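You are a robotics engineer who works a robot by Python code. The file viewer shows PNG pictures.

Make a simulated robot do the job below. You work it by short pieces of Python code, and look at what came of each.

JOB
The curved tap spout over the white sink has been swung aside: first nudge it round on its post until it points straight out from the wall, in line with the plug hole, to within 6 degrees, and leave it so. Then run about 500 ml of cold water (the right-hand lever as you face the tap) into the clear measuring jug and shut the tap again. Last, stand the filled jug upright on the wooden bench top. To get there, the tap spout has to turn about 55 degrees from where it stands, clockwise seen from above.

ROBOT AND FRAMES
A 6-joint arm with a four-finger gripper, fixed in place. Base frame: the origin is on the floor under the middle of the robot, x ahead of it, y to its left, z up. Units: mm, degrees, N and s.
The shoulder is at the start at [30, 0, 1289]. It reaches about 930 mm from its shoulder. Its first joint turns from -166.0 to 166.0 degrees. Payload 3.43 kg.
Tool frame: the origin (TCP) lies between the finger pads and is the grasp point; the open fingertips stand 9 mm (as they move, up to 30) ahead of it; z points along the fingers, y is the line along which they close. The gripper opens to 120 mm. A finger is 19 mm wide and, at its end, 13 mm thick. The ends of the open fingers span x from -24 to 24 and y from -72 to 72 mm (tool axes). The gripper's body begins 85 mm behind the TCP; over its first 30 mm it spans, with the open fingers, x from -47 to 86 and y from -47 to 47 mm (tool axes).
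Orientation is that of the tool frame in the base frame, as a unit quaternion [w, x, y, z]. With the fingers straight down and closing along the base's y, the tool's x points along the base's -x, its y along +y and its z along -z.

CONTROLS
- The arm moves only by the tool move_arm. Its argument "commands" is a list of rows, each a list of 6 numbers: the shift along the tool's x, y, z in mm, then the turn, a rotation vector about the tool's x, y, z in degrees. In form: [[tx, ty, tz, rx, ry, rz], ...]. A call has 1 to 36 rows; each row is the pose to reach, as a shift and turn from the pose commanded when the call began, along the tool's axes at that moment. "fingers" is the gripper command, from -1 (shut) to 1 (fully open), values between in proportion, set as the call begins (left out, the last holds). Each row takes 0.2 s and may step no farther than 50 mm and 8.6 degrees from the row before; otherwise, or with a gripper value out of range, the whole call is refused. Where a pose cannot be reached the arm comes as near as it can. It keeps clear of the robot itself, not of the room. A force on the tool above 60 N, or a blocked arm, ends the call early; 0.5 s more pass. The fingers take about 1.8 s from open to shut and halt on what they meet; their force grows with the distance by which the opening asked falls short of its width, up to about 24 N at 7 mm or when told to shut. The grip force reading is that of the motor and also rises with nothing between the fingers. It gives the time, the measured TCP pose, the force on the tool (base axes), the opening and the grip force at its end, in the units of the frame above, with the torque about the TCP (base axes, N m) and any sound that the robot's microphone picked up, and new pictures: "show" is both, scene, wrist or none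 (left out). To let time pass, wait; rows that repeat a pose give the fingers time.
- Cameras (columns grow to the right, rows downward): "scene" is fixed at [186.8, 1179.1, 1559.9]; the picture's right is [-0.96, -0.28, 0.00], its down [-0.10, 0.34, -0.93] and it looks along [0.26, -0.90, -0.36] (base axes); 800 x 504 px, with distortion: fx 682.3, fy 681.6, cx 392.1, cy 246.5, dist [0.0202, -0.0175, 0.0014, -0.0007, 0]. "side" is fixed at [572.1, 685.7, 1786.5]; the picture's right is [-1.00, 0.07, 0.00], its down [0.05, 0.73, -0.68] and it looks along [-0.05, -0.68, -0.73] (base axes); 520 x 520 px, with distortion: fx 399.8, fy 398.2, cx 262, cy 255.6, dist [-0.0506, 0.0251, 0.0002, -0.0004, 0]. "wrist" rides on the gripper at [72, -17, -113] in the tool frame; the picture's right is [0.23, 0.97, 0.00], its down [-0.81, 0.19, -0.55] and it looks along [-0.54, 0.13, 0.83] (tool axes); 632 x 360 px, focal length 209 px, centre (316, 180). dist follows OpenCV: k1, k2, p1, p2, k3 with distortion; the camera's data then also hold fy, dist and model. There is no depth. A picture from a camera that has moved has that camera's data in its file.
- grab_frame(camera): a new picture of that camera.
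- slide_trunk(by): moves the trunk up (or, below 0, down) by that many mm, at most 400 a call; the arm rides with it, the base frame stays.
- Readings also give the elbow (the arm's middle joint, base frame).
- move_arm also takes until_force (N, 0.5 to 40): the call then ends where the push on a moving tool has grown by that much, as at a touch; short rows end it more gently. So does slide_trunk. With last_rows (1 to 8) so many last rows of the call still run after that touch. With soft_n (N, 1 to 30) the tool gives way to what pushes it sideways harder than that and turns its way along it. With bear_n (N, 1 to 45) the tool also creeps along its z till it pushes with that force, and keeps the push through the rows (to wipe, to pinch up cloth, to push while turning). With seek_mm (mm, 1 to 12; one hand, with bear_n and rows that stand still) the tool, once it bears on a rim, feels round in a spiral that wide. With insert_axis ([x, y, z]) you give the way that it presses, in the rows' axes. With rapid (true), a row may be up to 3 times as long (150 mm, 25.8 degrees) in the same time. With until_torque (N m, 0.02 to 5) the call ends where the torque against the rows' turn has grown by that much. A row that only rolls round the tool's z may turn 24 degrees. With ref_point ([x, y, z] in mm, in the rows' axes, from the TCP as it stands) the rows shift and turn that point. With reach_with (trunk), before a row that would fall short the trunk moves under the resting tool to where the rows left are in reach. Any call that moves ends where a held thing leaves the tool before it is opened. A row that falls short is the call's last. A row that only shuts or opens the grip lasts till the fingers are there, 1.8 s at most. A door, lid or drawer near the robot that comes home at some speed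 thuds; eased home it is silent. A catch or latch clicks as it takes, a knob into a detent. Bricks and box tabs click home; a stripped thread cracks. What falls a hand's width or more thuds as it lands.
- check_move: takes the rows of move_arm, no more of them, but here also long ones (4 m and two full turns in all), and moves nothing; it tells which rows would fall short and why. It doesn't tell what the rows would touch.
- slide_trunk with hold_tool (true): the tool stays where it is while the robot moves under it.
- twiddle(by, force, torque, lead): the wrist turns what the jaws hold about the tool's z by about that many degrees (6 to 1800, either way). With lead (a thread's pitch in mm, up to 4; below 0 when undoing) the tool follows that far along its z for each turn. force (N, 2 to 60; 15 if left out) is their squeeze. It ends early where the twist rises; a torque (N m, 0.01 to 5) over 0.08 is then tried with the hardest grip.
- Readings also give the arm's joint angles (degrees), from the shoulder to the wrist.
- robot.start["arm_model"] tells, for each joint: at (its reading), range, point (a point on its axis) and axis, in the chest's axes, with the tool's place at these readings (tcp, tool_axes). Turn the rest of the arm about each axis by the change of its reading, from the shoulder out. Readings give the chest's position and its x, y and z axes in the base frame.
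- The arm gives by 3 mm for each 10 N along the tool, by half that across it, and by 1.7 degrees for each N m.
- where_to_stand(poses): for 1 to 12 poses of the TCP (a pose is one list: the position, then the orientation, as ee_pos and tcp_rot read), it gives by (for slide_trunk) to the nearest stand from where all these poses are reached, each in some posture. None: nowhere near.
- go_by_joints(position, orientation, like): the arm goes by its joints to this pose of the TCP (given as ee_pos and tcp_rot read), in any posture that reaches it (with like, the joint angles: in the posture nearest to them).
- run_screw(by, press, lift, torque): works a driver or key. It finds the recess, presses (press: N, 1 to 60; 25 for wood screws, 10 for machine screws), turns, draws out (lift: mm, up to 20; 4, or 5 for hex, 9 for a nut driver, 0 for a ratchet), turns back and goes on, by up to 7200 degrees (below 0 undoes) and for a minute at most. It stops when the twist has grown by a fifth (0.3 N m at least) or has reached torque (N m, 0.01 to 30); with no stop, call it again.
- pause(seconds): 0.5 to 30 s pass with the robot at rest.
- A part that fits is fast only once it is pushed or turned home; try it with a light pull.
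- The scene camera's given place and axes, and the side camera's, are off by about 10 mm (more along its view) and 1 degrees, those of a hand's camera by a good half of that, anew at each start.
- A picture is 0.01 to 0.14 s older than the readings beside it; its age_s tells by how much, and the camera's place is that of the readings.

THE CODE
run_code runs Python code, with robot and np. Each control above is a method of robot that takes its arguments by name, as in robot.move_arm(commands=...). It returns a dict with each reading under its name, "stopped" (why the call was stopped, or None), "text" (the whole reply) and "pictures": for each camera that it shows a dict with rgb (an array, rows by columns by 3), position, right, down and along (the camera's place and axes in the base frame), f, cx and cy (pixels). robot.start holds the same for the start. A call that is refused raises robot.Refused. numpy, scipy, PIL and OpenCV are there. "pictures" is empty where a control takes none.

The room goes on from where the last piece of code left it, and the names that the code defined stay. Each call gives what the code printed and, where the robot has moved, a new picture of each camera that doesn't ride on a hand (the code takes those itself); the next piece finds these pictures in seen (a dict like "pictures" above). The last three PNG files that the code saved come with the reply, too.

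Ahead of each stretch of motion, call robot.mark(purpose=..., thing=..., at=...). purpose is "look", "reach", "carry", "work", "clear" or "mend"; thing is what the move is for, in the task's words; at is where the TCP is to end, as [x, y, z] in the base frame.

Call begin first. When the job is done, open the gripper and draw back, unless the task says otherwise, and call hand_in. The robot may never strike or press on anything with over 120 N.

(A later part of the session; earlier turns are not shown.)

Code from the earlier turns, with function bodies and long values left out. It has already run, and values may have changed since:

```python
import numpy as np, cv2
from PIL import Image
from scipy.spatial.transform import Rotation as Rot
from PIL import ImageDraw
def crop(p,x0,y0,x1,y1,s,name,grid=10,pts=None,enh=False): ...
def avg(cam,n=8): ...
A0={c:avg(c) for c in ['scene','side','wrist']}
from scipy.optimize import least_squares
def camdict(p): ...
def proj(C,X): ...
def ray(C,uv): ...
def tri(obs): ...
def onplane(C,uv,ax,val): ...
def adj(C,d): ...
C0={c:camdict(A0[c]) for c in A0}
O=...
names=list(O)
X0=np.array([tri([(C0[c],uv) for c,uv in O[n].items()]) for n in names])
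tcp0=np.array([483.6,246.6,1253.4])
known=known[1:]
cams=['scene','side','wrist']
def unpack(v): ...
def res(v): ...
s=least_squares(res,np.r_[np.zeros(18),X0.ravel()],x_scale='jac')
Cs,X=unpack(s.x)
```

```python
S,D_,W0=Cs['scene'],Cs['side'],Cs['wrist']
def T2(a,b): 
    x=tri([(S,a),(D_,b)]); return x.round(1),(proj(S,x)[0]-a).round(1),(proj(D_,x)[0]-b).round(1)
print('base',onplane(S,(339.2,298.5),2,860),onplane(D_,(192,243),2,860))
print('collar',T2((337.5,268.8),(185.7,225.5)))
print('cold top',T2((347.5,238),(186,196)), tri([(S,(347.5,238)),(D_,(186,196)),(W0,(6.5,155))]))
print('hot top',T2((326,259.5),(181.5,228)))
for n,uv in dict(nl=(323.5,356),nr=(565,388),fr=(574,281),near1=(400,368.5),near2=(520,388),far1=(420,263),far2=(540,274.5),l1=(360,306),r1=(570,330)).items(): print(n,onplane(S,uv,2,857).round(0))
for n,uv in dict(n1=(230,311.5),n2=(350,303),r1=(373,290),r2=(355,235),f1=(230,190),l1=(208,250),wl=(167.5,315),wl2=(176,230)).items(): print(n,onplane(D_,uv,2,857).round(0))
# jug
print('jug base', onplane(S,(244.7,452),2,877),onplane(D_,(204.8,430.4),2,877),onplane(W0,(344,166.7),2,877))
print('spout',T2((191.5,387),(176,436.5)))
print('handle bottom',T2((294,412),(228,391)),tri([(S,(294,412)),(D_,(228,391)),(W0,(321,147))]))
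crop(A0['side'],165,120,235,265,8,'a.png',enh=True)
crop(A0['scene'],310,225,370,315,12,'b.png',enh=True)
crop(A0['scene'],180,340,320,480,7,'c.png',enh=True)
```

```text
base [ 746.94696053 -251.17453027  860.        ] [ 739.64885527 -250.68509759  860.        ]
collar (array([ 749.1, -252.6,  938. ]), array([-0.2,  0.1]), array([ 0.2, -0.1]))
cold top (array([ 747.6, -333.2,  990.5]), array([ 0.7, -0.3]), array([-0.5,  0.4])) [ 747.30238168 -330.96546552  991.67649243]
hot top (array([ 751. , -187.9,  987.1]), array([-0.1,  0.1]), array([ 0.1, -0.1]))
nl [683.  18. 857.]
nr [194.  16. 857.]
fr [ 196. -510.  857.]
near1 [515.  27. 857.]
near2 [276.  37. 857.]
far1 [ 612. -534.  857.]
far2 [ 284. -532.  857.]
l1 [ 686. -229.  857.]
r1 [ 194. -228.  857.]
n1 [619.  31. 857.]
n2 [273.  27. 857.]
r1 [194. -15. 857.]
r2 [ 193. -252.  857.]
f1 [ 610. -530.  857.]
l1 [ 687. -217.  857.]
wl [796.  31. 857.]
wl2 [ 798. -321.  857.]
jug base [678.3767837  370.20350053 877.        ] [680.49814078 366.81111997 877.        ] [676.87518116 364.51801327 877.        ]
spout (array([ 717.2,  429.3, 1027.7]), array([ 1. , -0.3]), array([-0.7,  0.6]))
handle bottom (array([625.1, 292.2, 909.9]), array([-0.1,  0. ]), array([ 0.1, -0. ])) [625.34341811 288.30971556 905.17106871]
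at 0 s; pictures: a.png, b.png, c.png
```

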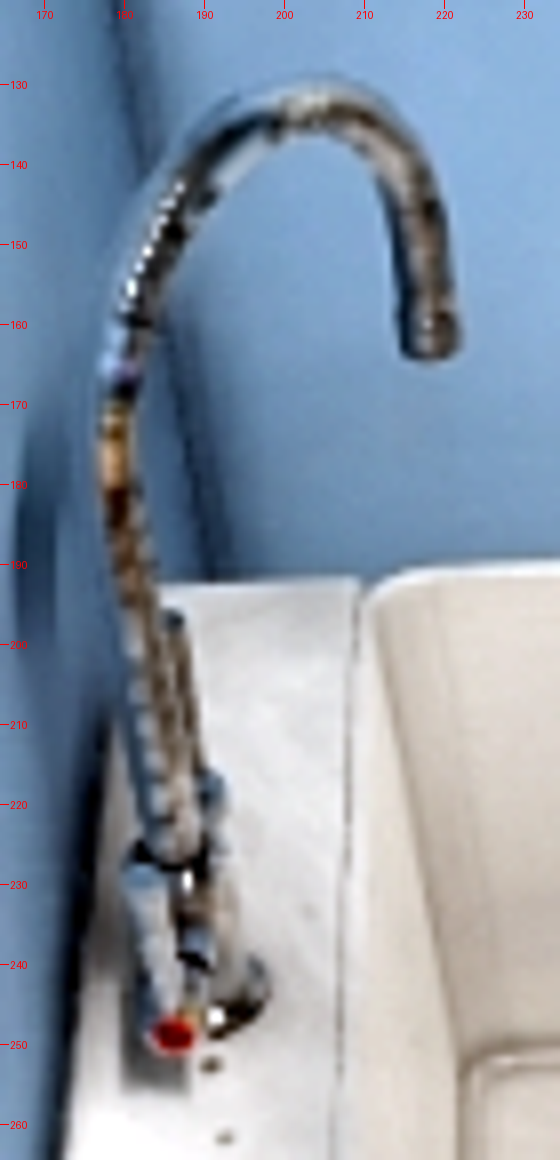

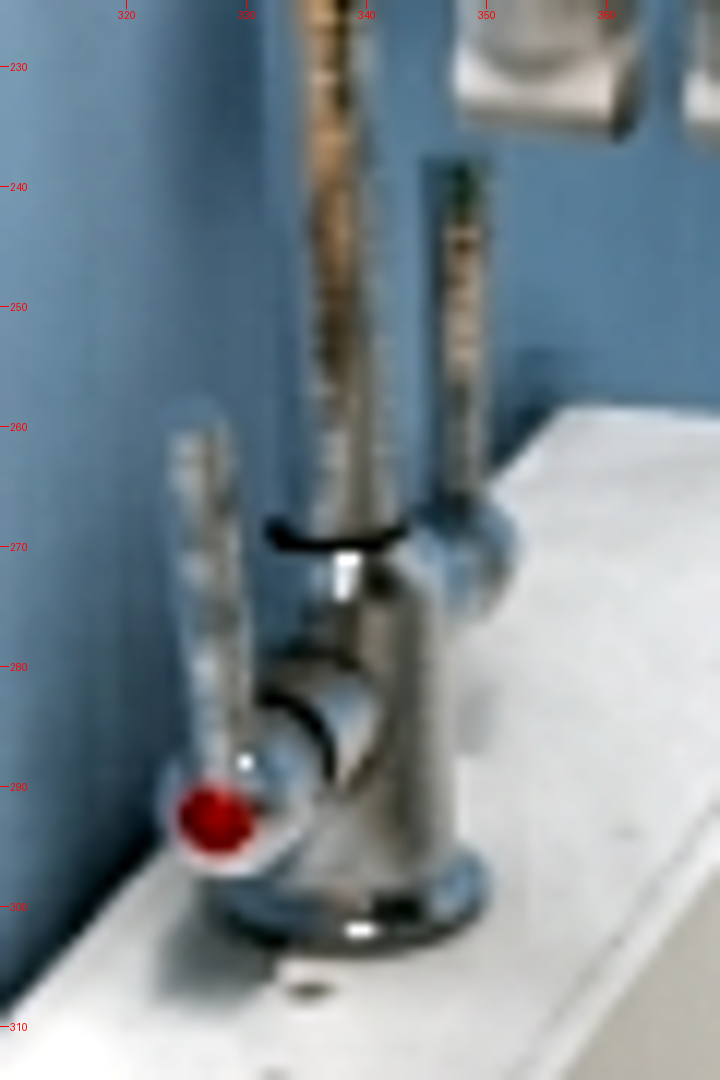

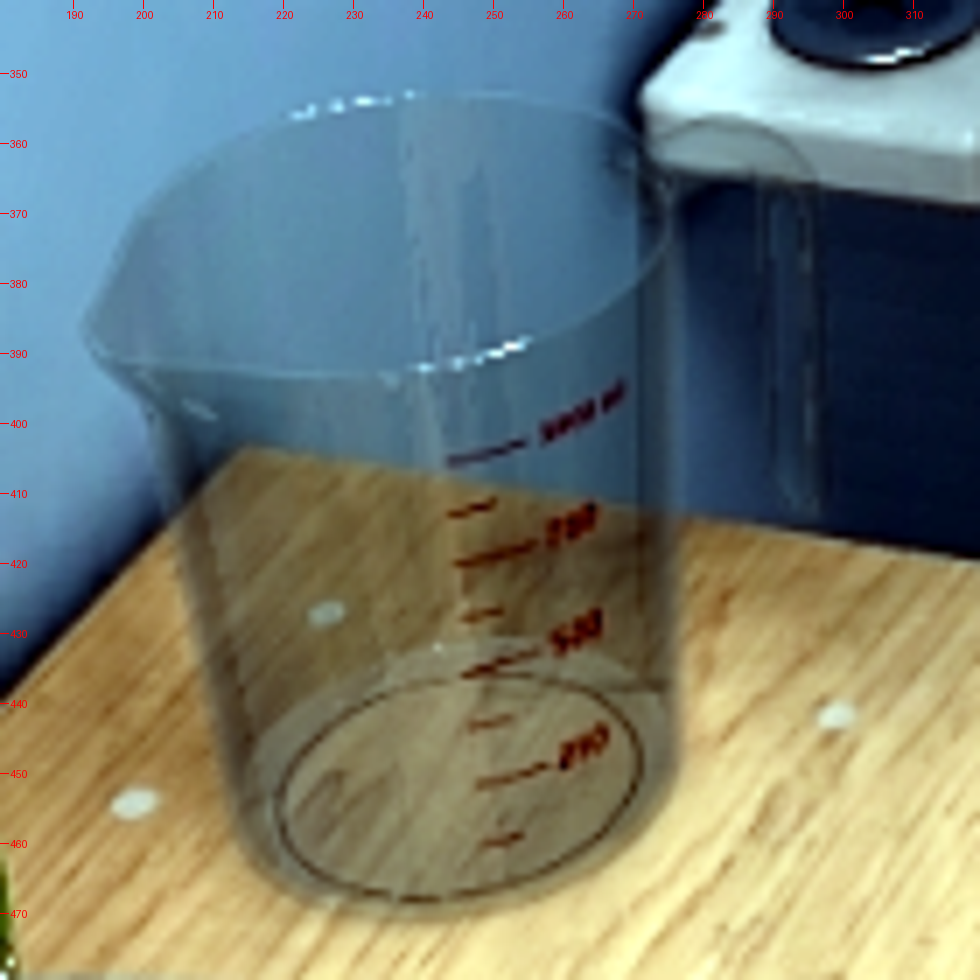

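```python
post=np.array([748.5,-251.5])
def onv(C,uv,ang):
    d=ray(C,uv);u=np.array([np.cos(np.radians(ang)),np.sin(np.radians(ang))]);n=np.array([-u[1],u[0]])
    t=((post-C['c'][:2])@n)/(d[:2]@n);x=C['c']+t*d;return round((x[:2]-post)@u,1),round(x[2],1),x.round(0)
for ang in (230,235,240):
    print(ang)
    for uv in [(179,175),(180,160),(186,146),(194,136),(203,132),(212,137),(217,147),(218,163)]: print('  side',uv,onv(D_,uv,ang))
    for uv in [(335,200),(337,182),(343,168),(351,160)]: print('  scene',uv,onv(S,uv,ang))
# jug rim fit
rim={'scene':[(222,356),(232,354),(250,353.3),(264,356),(275,368),(270,380.5),(253,389),(240,392),(210,361),(202,368)],
'side':[(200,375.5),(186,379),(178,384),(172,391),(167.5,405),(212,429),(221,420),(226,405),(222,389),(212,378),(200,434)],
'wrist':[(352,223),(362,223),(324,200),(330,216),(344,182.5),(359,180),(371,184),(380,198)]}
def fitc(obs,x0,fixz=None):
    def r(v):
        z=v[2] if fixz is None else fixz
        return np.array([np.hypot(*(onplane(Cs[c],uv,2,z)[:2]-v[:2]))-v[3] for c in obs for uv in obs[c]])
    s=least_squares(r,x0);return s.x.round(1),s.fun.round(1)
print(fitc(rim,[678,367,1025,58]))
base={'scene':[(219,455),(240,468),(271,449),(250,436),(260,463),(230,440.5)],'side':[(187,431),(223.3,429),(206,412),(203.5,449)],'wrist':[(328.5,168),(345,153.5),(360,166),(342,180.5)]}
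print(fitc(base,[678,367,880,45]))
bo={'scene':[(240,471.5),(225,468),(262,466),(275,453)],'side':[(203,453.5),(190,448.5),(218,448),(226.5,435)],'wrist':[(345,151),(356,155),(334,155)]}
print(fitc(bo,[678,367,880,45],876))
```

```text
230
  side (179, 175) (np.float64(9.0), np.float64(1126.4), array([ 743., -258., 1126.]))
  side (180, 160) (np.float64(22.2), np.float64(1169.3), array([ 734., -268., 1169.]))
  side (186, 146) (np.float64(52.1), np.float64(1198.7), array([ 715., -291., 1199.]))
  side (194, 136) (np.float64(87.1), np.float64(1213.1), array([ 692., -318., 1213.]))
  side (203, 132) (np.float64(123.9), np.float64(1208.4), array([ 669., -346., 1208.]))
  side (212, 137) (np.float64(158.4), np.float64(1176.0), array([ 647., -373., 1176.]))
  side (217, 147) (np.float64(175.8), np.float64(1133.5), array([ 635., -386., 1133.]))
  side (218, 163) (np.float64(173.5), np.float64(1077.0), array([ 637., -384., 1077.]))
  scene (335, 200) (np.float64(2.2), np.float64(1112.1), array([ 747., -253., 1112.]))
  scene (337, 182) (np.float64(9.6), np.float64(1154.3), array([ 742., -259., 1154.]))
  scene (343, 168) (np.float64(27.1), np.float64(1185.0), array([ 731., -272., 1185.]))
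  scene (351, 160) (np.float64(49.2), np.float64(1200.7), array([ 717., -289., 1201.]))
235
  side (179, 175) (np.float64(9.8), np.float64(1125.7), array([ 743., -260., 1126.]))
  side (180, 160) (np.float64(24.1), np.float64(1167.5), array([ 735., -271., 1168.]))
  side (186, 146) (np.float64(56.7), np.float64(1194.8), array([ 716., -298., 1195.]))
  side (194, 136) (np.float64(95.3), np.float64(1206.6), array([ 694., -330., 1207.]))
  side (203, 132) (np.float64(136.2), np.float64(1199.1), array([ 670., -363., 1199.]))
  side (212, 137) (np.float64(174.9), np.float64(1163.3), array([ 648., -395., 1163.]))
  side (217, 147) (np.float64(194.6), np.float64(1118.4), array([ 637., -411., 1118.]))
  side (218, 163) (np.float64(192.0), np.float64(1060.8), array([ 638., -409., 1061.]))
  scene (335, 200) (np.float64(2.3), np.float64(1112.0), array([ 747., -253., 1112.]))
  scene (337, 182) (np.float64(10.1), np.float64(1154.0), array([ 743., -260., 1154.]))
  scene (343, 168) (np.float64(28.6), np.float64(1184.2), array([ 732., -275., 1184.]))
  scene (351, 160) (np.float64(52.1), np.float64(1199.5), array([ 719., -294., 1199.]))
240
  side (179, 175) (np.float64(10.8), np.float64(1124.8), array([ 743., -261., 1125.]))
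  side (180, 160) (np.float64(26.5), np.float64(1165.4), array([ 735., -274., 1165.]))
  side (186, 146) (np.float64(62.8), np.float64(1190.0), array([ 717., -306., 1190.]))
  side (194, 136) (np.float64(106.1), np.float64(1198.7), array([ 695., -343., 1199.]))
  side (203, 132) (np.float64(152.5), np.float64(1187.6), array([ 672., -384., 1188.]))
  side (212, 137) (np.float64(197.0), np.float64(1147.6), array([ 650., -422., 1148.]))
  side (217, 147) (np.float64(219.7), np.float64(1099.6), array([ 639., -442., 1100.]))
  side (218, 163) (np.float64(216.6), np.float64(1040.7), array([ 640., -439., 1041.]))
  scene (335, 200) (np.float64(2.5), np.float64(1112.0), array([ 747., -254., 1112.]))
  scene (337, 182) (np.float64(10.8), np.float64(1153.7), array([ 743., -261., 1154.]))
  scene (343, 168) (np.float64(30.5), np.float64(1183.4), array([ 733., -278., 1183.]))
  scene (351, 160) (np.float64(55.7), np.float64(1198.1), array([ 721., -300., 1198.]))
(array([ 681. ,  367.2, 1021.7,   59.4]), array([ 0.2, -0.8, -1.3, -0.3, -0.1,  3.1,  1.1, -0.2, -0.2, -2.6,  2.5,
        1.2,  1.1,  0.1, -2.2, -0.9, -0.8, -1.3, -1.4,  2.6, -1.3, -0.4,
        5.9,  0. , -1.2, -2.8,  0.1,  0.3, -0.5]))
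(array([680. , 365.9, 875. ,  41.4]), array([-0.5, -0.3, -0.3, -1.3,  0.5,  0.7, -0.8, -0.6,  0.5, -1.1,  0.6,
        0.3,  1.2,  1.2]))
(array([679. , 367.2, 889. ,  48.3]), array([ 0.9, -1.7,  1.5,  0.6,  0.4,  0.7, -0.1,  0.2,  0.3, -2.6, -0.3]))
at 0 s; pictures: none, as the robot has not moved
```

```python
AM=robot.start['arm_model']
q0=np.array(AM['at']);PT=np.array(AM['point']);AX=np.array(AM['axis'])
TA=np.array(AM['tool_axes']).T; TC=np.array(AM['tcp'])
def fk(q,chestz=1288.9):
    R=np.eye(3);t=np.array([0,0.6,chestz]);pts=[];axs=[]
    for i in range(7):
        pts.append(R@PT[i]+t);axs.append(R@AX[i])
        if i==2: continue
        Ri=Rot.from_rotvec(AX[i]/np.linalg.norm(AX[i])*np.radians(q[i]-q0[i])).as_matrix()
        t=t+R@(PT[i]-Ri@PT[i]);R=R@Ri
    return R@TC+t,R@TA,np.array(pts),np.array(axs)
idx=[0,1,3,4,5,6];RG=np.array(AM['range'])
def ik(p,R,qi,chestz=1288.9):
    def r(v):
        q=np.zeros(7);q[idx]=v;a,B,_,_=fk(q,chestz)
        return np.r_[a-p,200*Rot.from_matrix(B@R.T).as_rotvec()]
    lo=RG[idx,0].copy();lo[2]=13
    s=least_squares(r,np.clip(np.array(qi)[idx],lo+.1,RG[idx,1]-.1),bounds=(lo,RG[idx,1]));q=np.zeros(7);q[idx]=s.x
    return q,np.linalg.norm(s.fun)
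def toolR(yaw,pitch,roll=0):
    # fingers at azimuth yaw, pitch below level; roll 0: camera underneath
    y,p=np.radians([yaw,pitch]);z=np.array([np.cos(y)*np.cos(p),np.sin(y)*np.cos(p),-np.sin(p)]);yy=np.array([-np.sin(y),np.cos(y),0])
    return np.stack([np.cross(yy,z),yy,z],1)@Rot.from_euler('z',roll,degrees=True).as_matrix()
def quat(R): 
    x,y,z,w=Rot.from_matrix(R).as_quat();return [w,x,y,z]
def q2R(q): return Rot.from_quat([q[1],q[2],q[3],q[0]]).as_matrix()
# overlay: circles round the robot's axis, and the sink floor
im=Image.fromarray(A0['scene']['rgb']).resize((1600,1008),Image.BICUBIC);d=ImageDraw.Draw(im)
def circ(c,r,n=60): 
    a=np.linspace(0,2*np.pi,n);return np.stack([c[0]+r*np.cos(a),c[1]+r*np.sin(a),np.full(n,c[2])],1)
def pl(d,C,Xs,s,col,off=(0,0)): d.line([tuple((u-np.array(off)+0.5)*s) for u in proj(C,Xs)],fill=col)
for z in (900,1080): pl(d,S,circ([0,0,z],170),2,(255,0,0))
_,_,pts,axs=fk(q0)
pl(d,S,pts,2,(0,255,0))
im.save('a.png')
im=Image.fromarray(A0['side']['rgb']).resize((1040,1040),Image.BICUBIC);d=ImageDraw.Draw(im)
for z in (900,1080): pl(d,D_,circ([0,0,z],170),2,(255,0,0))
pl(d,D_,pts,2,(0,255,0))
pl(d,D_,circ([570,-251,552],49),2,(0,0,255));pl(d,D_,circ([570,-251,699],59),2,(0,0,255))
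im.save('b.png')
for uv in [(222,300),(223,255),(250,250),(259,296),(283,296),(337,300)]: print(uv,onplane(D_,uv,2,552).round(0))
for uv in [(140,74),(200,90),(80,20),(169,36)]: print(uv,onplane(W0,uv,2,552).round(0))
```

```text
(222, 300) [ 664. -241.  552.]
(223, 255) [ 659. -480.  552.]
(250, 250) [ 543. -501.  552.]
(259, 296) [ 520. -250.  552.]
(283, 296) [ 427. -243.  552.]
(337, 300) [ 222. -208.  552.]
(140, 74) [ 659. -352.  552.]
(200, 90) [ 665. -151.  552.]
(80, 20) [ 539. -500.  552.]
(169, 36) [ 519. -236.  552.]
at 0 s; pictures: a.png, b.png
```

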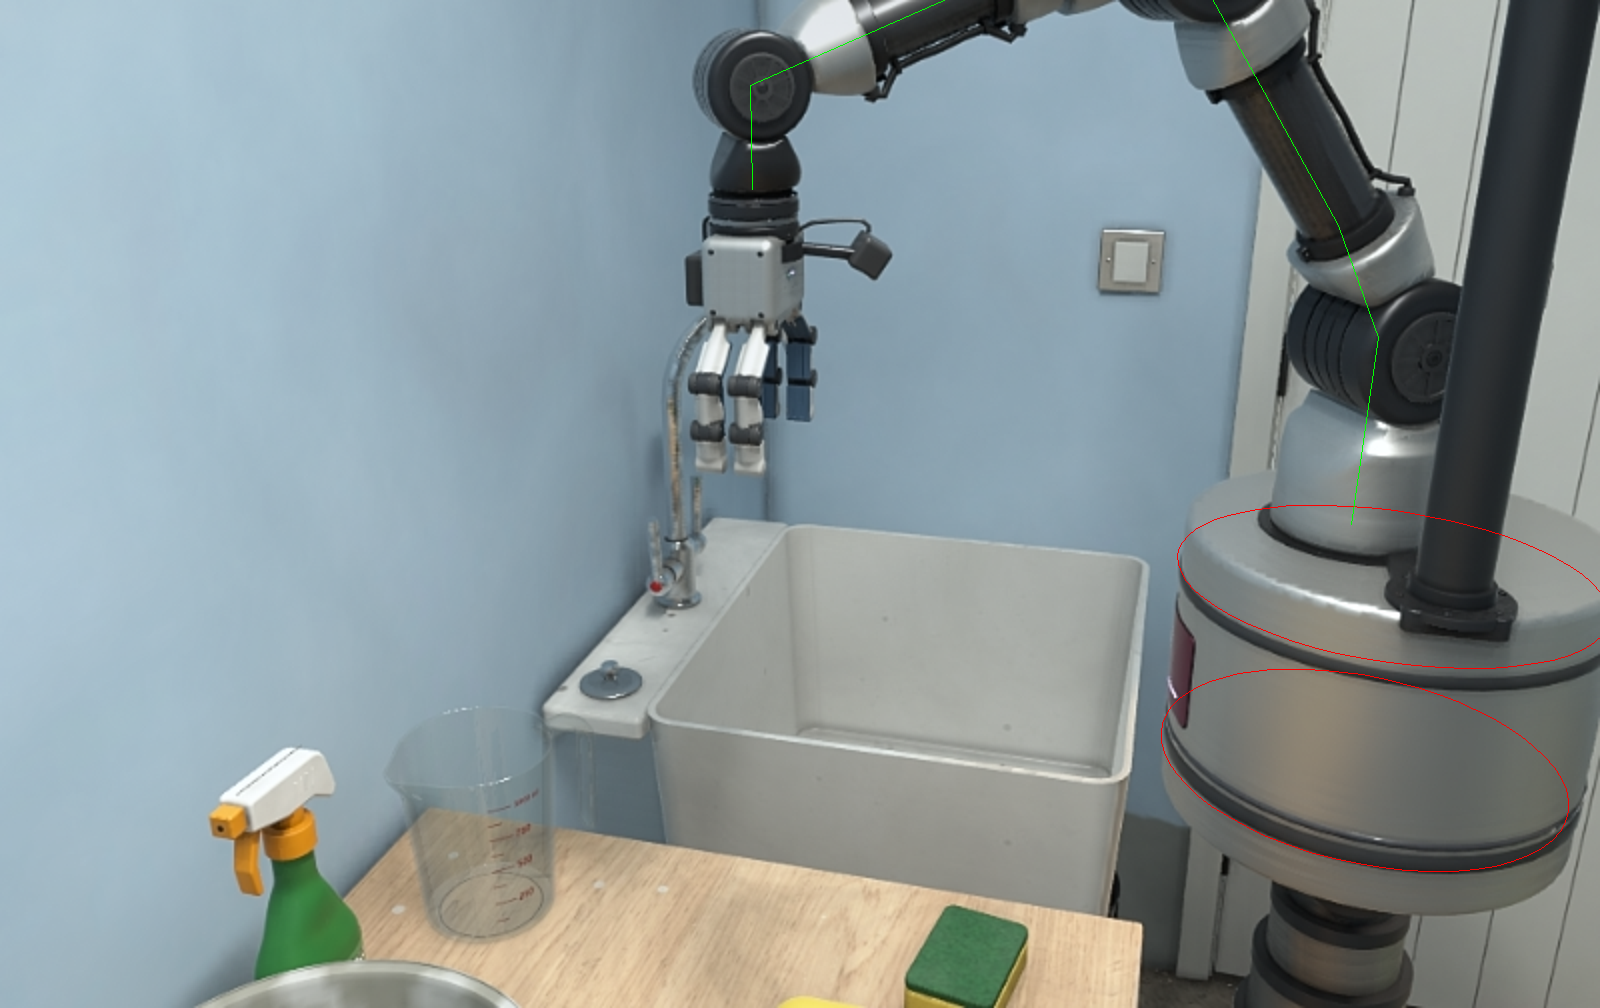

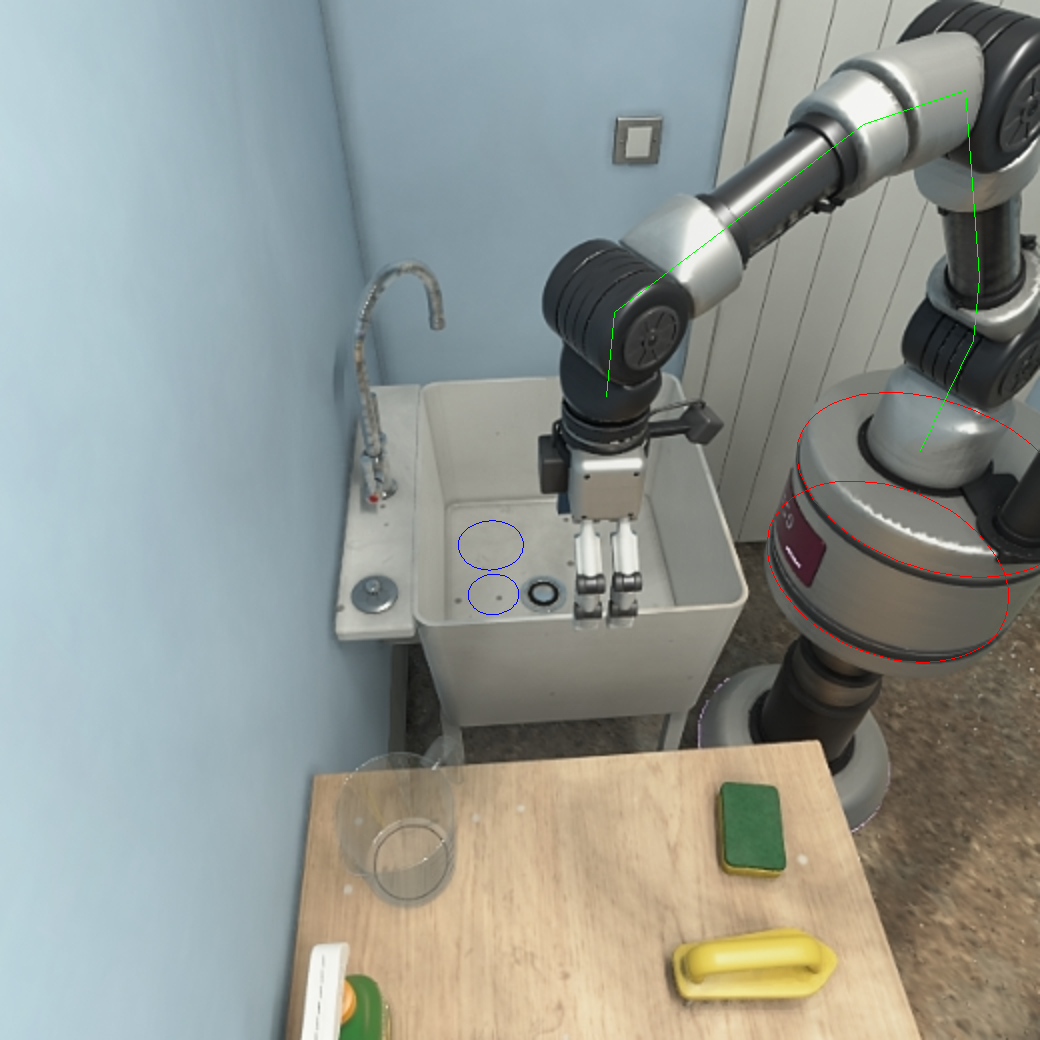

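```python
def spoutpts(ang,reach=192,ztip=1061):
    r=reach/2;zc=1111;u=np.array([np.cos(np.radians(ang)),np.sin(np.radians(ang))])
    L=[(0,z) for z in np.linspace(860,zc,25)]+[(r-r*np.cos(a),zc+r*np.sin(a)) for a in np.linspace(0,np.pi,30)]+[(reach,z) for z in np.linspace(zc,ztip,6)]
    return np.array([[*(post+u*a),z] for a,z in L])
def segd(P_,a,b):
    ab=b-a;t=np.clip((P_-a)@ab/(ab@ab),0,1);return np.linalg.norm(P_-(a+t[:,None]*ab),axis=1).min()
def boxd(P_,p,R,lo,hi):
    q=(P_-p)@R;d=np.maximum(np.maximum(np.array(lo)-q,q-np.array(hi)),0);return np.linalg.norm(d,axis=1).min()
def clear(q,cz,obs,rad=10):
    p,R,pts,axs=fk(q,cz);w=pts[5]
    o=dict(fore=segd(obs,pts[4],w)-48,wrist=segd(obs,w-axs[5]*25,w+axs[5]*25)-48,neck=segd(obs,w,p-R[:,2]*140)-40,
      body=boxd(obs,p,R,[-47,-47,-150],[32,47,-85]),cam=boxd(obs,p,R,[30,-40,-145],[100,5,-95]))
    return {k:round(v-rad) for k,v in o.items()}
def jugR(az,tilt,taper=4,camside=1):
    # pinch on the rim at azimuth az; fingers lean along the wall by tilt
    a=np.radians(az);n=np.array([np.cos(a),np.sin(a),0]);t=np.array([np.sin(a),-np.cos(a),0]) # az=180: t=+Y
    dn=-np.array([0,0,1.])*np.cos(np.radians(taper))-n*np.sin(np.radians(taper))
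    z=dn*np.cos(np.radians(tilt))+t*np.sin(np.radians(tilt))
    y=np.cross(dn,t)*camside;y/=np.linalg.norm(y)
    return np.stack([np.cross(y,z),y,z],1)
for cz in (1288.9,1198.9):
    print('chest',cz);q=q0
    for n,p,R,ang in [('pre',[555,-430,1125],toolR(12,25),235),('sp0',[629,-411,1092],toolR(12,25),235),('sp1',[547,-251,1092],toolR(5,25),180),('back',[470,-251,1125],toolR(5,25),180),
      ('jug',[622,366.5,1003],jugR(180,10),180),('jugup',[615,360,1120],jugR(180,10),180),('sink',[512,-251,680],jugR(180,10),180),('sink2',[540,-202,680],jugR(121,10),180),
      ('lev',[740,-328,970],toolR(12,25),180),('lev2',[710,-328,958],Rot.from_euler('y',-30,degrees=True).as_matrix()@toolR(12,25),180),('lev3',[740,-328,970],toolR(12,35),180)]:
        q,e=ik(np.array(p,float),R,q,cz);print(n,q.round(0),round(e,1),fk(q,cz)[2][5].round(0),clear(q,cz,spoutpts(ang)))
print(jugR(180,10).round(2))
```

```text
chest 1288.9
pre [ 57.  58.   0.  80. -93. -58.  48.] 0.0 [ 335. -477. 1230.] {'fore': 269, 'wrist': 267, 'neck': 171, 'body': 148, 'cam': 176}
sp0 [ 50.  66.   0.  69. -90. -53.  51.] 0.0 [ 409. -458. 1197.] {'fore': 186, 'wrist': 184, 'neck': 90, 'body': 66, 'cam': 98}
sp1 [ 43.  47.   0. 119. -54. -56.  13.] 0.0 [ 323. -270. 1197.] {'fore': 187, 'wrist': 187, 'neck': 90, 'body': 67, 'cam': 98}
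back [ 51.  38.   0. 131. -61. -59.  11.] 0.0 [ 246. -270. 1230.] {'fore': 270, 'wrist': 270, 'neck': 172, 'body': 151, 'cam': 176}
jug [-29.  73.   0.  42.   8.  56. 115.] 0.0 [ 605.  323. 1247.] {'fore': 469, 'wrist': 496, 'neck': 527, 'body': 536, 'cam': 612}
jugup [-29.  61.   0.  46.   8.  64. 116.] 0.0 [ 598.  317. 1364.] {'fore': 497, 'wrist': 510, 'neck': 538, 'body': 532, 'cam': 609}
sink [ 32. 103.   0.  42.  17.  38.  43.] 0.0 [ 495. -294.  924.] {'fore': 65, 'wrist': 84, 'neck': 106, 'body': 192, 'cam': 226}
sink2 [ 24.  97.   0.  60.  23.  16. 103.] 0.0 [ 494. -210.  924.] {'fore': 65, 'wrist': 95, 'neck': 106, 'body': 178, 'cam': 166}
lev [ 37.  87.   0.  47. -82. -44.  52.] 0.0 [ 520. -375. 1075.] {'fore': 62, 'wrist': 62, 'neck': 64, 'body': 66, 'cam': 114}
lev2 [ 41. 106.   0.  32. -57. -69.  28.] 0.0 [ 467. -375.  939.] {'fore': 110, 'wrist': 136, 'neck': 104, 'body': 79, 'cam': 148}
lev3 [ 36.  84.   0.  45. -99. -38.  69.] 0.0 [ 541. -370. 1112.] {'fore': 50, 'wrist': 59, 'neck': 63, 'body': 62, 'cam': 106}
chest 1198.9
pre [  57.   48.    0.   80.   81.   59. -122.] 0.0 [ 335. -477. 1230.] {'fore': 269, 'wrist': 266, 'neck': 171, 'body': 148, 'cam': 176}
sp0 [  50.   56.    0.   72.   84.   54. -120.] 0.0 [ 409. -458. 1197.] {'fore': 186, 'wrist': 183, 'neck': 90, 'body': 66, 'cam': 98}
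sp1 [  43.   33.    0.  121.  119.   50. -155.] 0.0 [ 323. -270. 1197.] {'fore': 187, 'wrist': 186, 'neck': 90, 'body': 67, 'cam': 98}
back [  51.   23.    0.  131.  110.   53. -154.] 0.0 [ 246. -270. 1230.] {'fore': 270, 'wrist': 269, 'neck': 172, 'body': 151, 'cam': 176}
jug [-36.  58.   0.  61. 164. -47. -43.] 65.0 [ 533.  368. 1234.] {'fore': 511, 'wrist': 548, 'neck': 569, 'body': 561, 'cam': 638}
jugup [-37.  50.   0.  55. 164. -62. -46.] 71.2 [ 525.  373. 1349.] {'fore': 534, 'wrist': 573, 'neck': 572, 'body': 558, 'cam': 637}
sink [  25.   81.    0.   78.  164.  -15. -100.] 58.3 [ 487. -217.  925.] {'fore': 63, 'wrist': 95, 'neck': 106, 'body': 200, 'cam': 243}
sink2 [ 21.  80.   0.  82. 164.  -6. -36.] 27.1 [ 489. -173.  922.] {'fore': 80, 'wrist': 105, 'neck': 123, 'body': 186, 'cam': 182}
lev [  37.   73.    0.   59.   96.   44. -125.] 0.0 [ 520. -375. 1075.] {'fore': 62, 'wrist': 63, 'neck': 64, 'body': 66, 'cam': 114}
lev2 [  41.   87.    0.   57.  125.   73. -157.] 0.0 [ 467. -375.  939.] {'fore': 106, 'wrist': 134, 'neck': 104, 'body': 79, 'cam': 148}
lev3 [  36.   71.    0.   55.   77.   39. -107.] 0.0 [ 541. -370. 1112.] {'fore': 50, 'wrist': 60, 'neck': 63, 'body': 62, 'cam': 106}
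[[-0.01  1.    0.07]
 [ 0.98 -0.    0.17]
 [ 0.17  0.07 -0.98]]
at 0 s; pictures: none, as the robot has not moved
```

```python
from scipy.spatial.transform import Slerp
ST=dict(p=np.array(robot.start['ee_pos']),R=q2R(robot.start['tcp_rot']),q=np.array(robot.start['joint angles']),cz=1288.9)
def dense(wps,blend=60):
    Ps=[np.array(w[0],float) for w in wps];Rs=Rot.from_matrix([w[1] for w in wps]);n=len(Ps)
    sl=Slerp(np.arange(n),Rs)
    L=[max(np.linalg.norm(Ps[i+1]-Ps[i]),1e-3) for i in range(n-1)]
    def lin(u):
        i=min(int(u),n-2);return Ps[i]+(u-i)*(Ps[i+1]-Ps[i]),sl(min(u,n-1))
    out=[];u0=0
    for i in range(1,n):
        if i<n-1:
            b=wps[i][2] if len(wps[i])>2 else blend
            b=min(b,L[i-1]*(0.5 if i>1 else 0.9),L[i]*(0.5 if i<n-2 else 0.9));ua=i-b/L[i-1];ub=i+b/L[i]
        else: ua=i
        out+=[lin(u) for u in np.linspace(u0,ua,40)]
        if i<n-1:
            (pa,Ra),(pb,Rb)=lin(ua),lin(ub);Rm=Rs[i];va=(Rm.inv()*Ra).as_rotvec();vb=(Rm.inv()*Rb).as_rotvec()
            for t in np.linspace(0,1,30): out.append(((1-t)**2*pa+2*t*(1-t)*Ps[i]+t*t*pb,Rm*Rot.from_rotvec((1-t)**2*va+t*t*vb)))
            u0=ub
    return out
def timed(dn,v=45,w=7.5,ramp=(3,3)):
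    Ps=np.array([a for a,_ in dn]);Rs=Rot.concatenate([b for _,b in dn])
    ds=np.maximum(np.linalg.norm(np.diff(Ps,axis=0),axis=1)/v,np.degrees((Rs[:-1].inv()*Rs[1:]).magnitude())/w)+1e-7
    s=np.r_[0,np.cumsum(ds)]
    N=1
    while True:
        k=np.arange(N)+0.5;sp=np.minimum(1,np.minimum(k/max(ramp[0],.1),(N-k)/max(ramp[1],.1)))
        if sp.sum()>=s[-1]: break
        N+=1
    ss=np.minimum(np.cumsum(sp)/sp.sum()*s[-1],s[-1]);sl=Slerp(s,Rs)
    return [(np.array([np.interp(x,s,Ps[:,j]) for j in range(3)]),sl(x).as_matrix()) for x in ss]
def plan(wps,v=45,w=7.5,blend=60,ramp=(3,3)): return timed(dense([(ST['p'],ST['R'])]+list(wps),blend),v,w,ramp)
def rows(poses): return [list(map(float,np.r_[ST['R'].T@(p-ST['p']),np.degrees(Rot.from_matrix(ST['R'].T@R).as_rotvec())])) for p,R in poses]
def sim(poses,obs,every=1):
    q=ST['q'].copy();worst={};em=0;dq=0
    for p,R in poses:
        qn,e=ik(p,R,q,ST['cz']);dq=max(dq,np.abs(qn-q).max());q=qn;em=max(em,e)
        for k,v in clear(q,ST['cz'],obs).items(): worst[k]=min(worst.get(k,1e9),v)
    print(len(poses),'rows; ik err',round(em,1),'max dq',round(dq,1),'end q',q.round(0),worst)
def upd(r,target=None):
    pm=np.array(r['ee_pos']);Rm=q2R(r['tcp_rot']);ST['q']=np.array(r['joint angles']);ST['cz']=r['chest position'][2]+1.6
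    if target is not None and r['stopped'] is None and np.linalg.norm(pm-target[0])<6: ST['p'],ST['R']=np.array(target[0],float),target[1]
    else: ST['p'],ST['R']=pm,Rm
    ST['pm'],ST['Rm']=pm,Rm
def go(poses,**kw):
    r=robot.move_arm(commands=rows(poses),**kw);upd(r,poses[-1]);print(r['text']);return r
ps=plan([([560,-424,1122],toolR(12,25))],v=47)
sim(ps,spoutpts(235))
print(robot.check_move(commands=rows(ps))['text'])
robot.mark(purpose='reach',thing='tap spout',at=[560,-424,1122])
r=go(ps,fingers=-0.25)
A1={c:avg(c,6) for c in cams}
crop(A1['scene'],300,130,480,320,5,'a.png');crop(A1['side'],160,80,340,270,5,'b.png');crop(A1['wrist'],0,0,632,360,2,'c.png',grid=50)
```

```text
18 rows; ik err 0.0 max dq 31.5 end q [  57.   58.    0.   80.   88.   58. -133.] {'fore': 260, 'wrist': 255, 'neck': 163, 'body': 135, 'cam': 167}
every row is in reach
t: 4.0
ee_pos: [561.1, -423.8, 1121.9]
tcp_rot: [0.534, -0.088, 0.839, 0.058]
force: [0.0, -0.8, 0.5]
torque: [0.01, -0.01, 0.01]
finger_gap: 45.3
gripper_force: 0.0
joint angles: [56.5, 58.1, 0.0, 80.0, 87.5, 57.7, -132.4]
elbow: [206.9, -266.8, 1445.1]
joints allow a turn about the tool's z of: [300.0, -40.0]
trunk travel left (down, up): [-200.0, 240.0]
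chest position: [0.4, 1.0, 1287.4]
chest axes: [[1.0, -0.0001, 0.0], [0.0001, 1.0, -0.0002], [0.0, 0.0002, 1.0]]
at 4 s; pictures: scene, side, a.png, b.png, c.png
```

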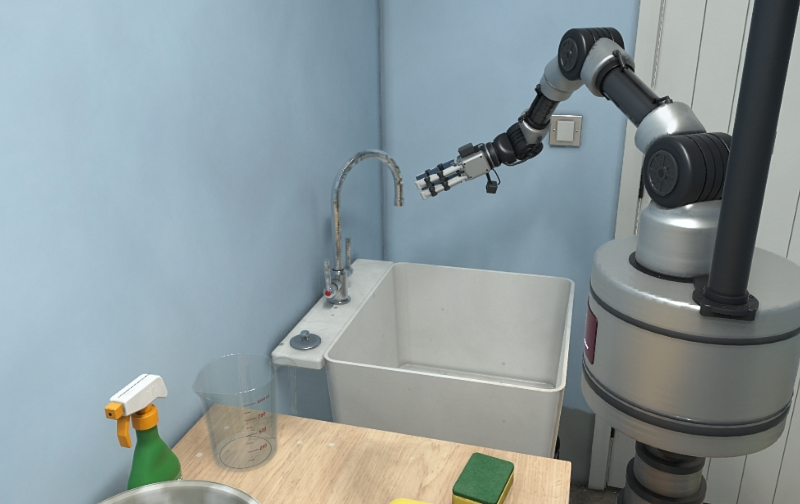

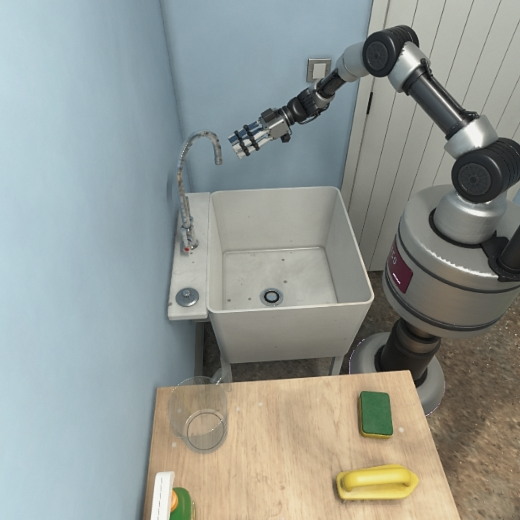

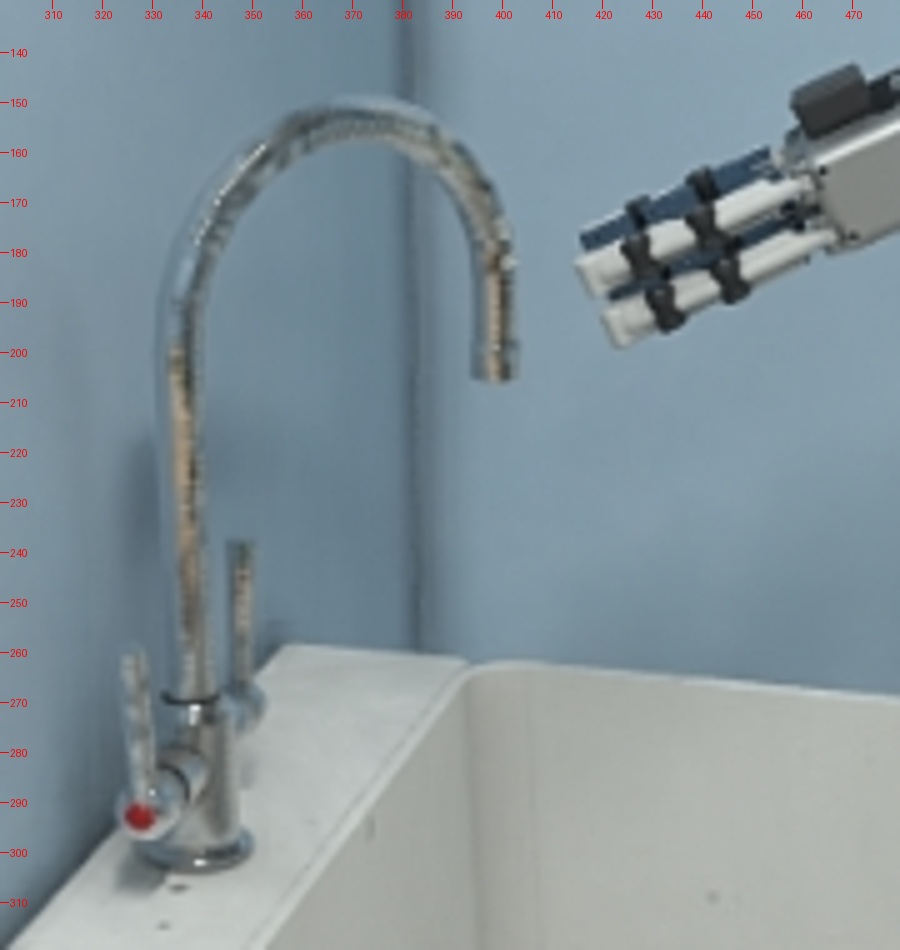

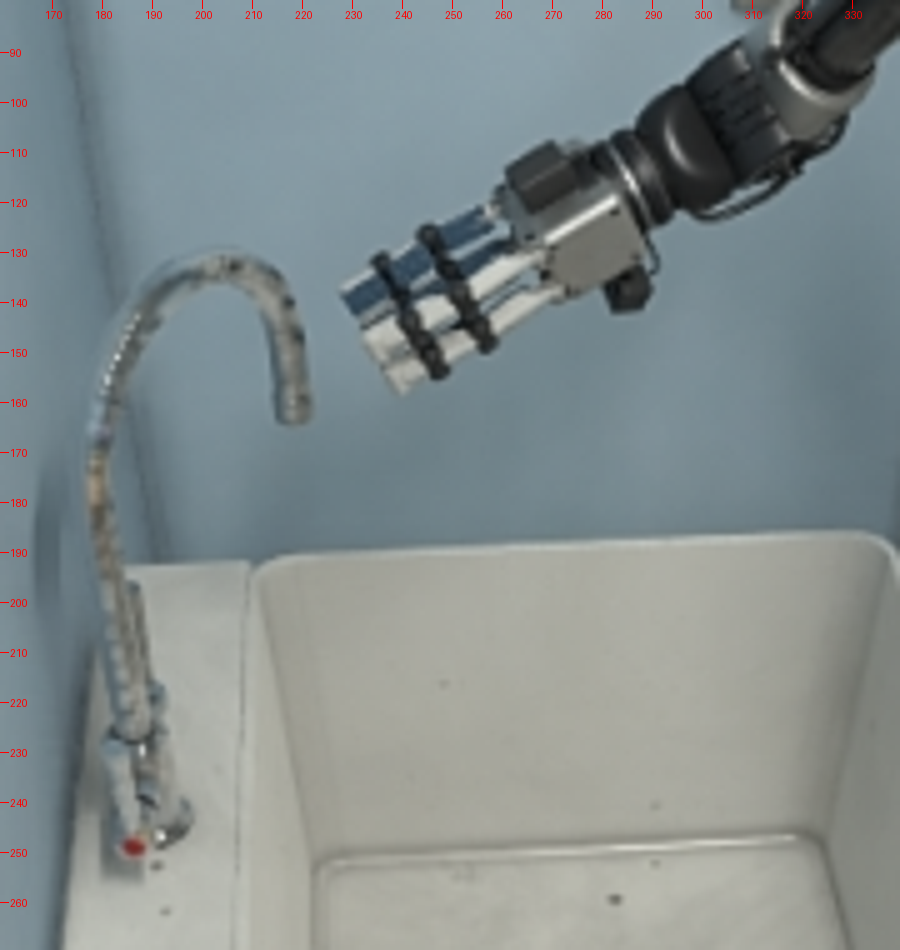

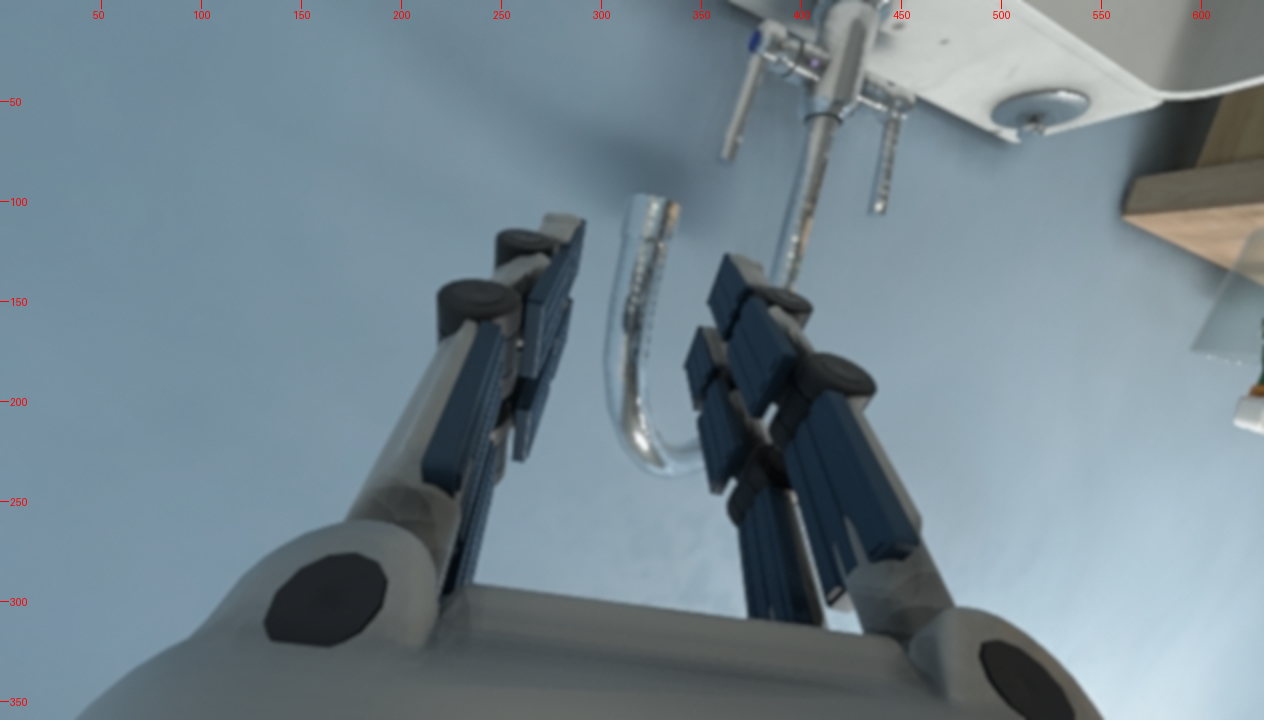

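```python
crop(A1['wrist'],295,0,475,130,7,'a.png')
crop(A1['wrist'],440,0,632,190,6,'b.png')
crop(A1['scene'],385,165,480,215,12,'c.png')
```

```text
at 4 s; pictures: a.png, b.png, c.png
```

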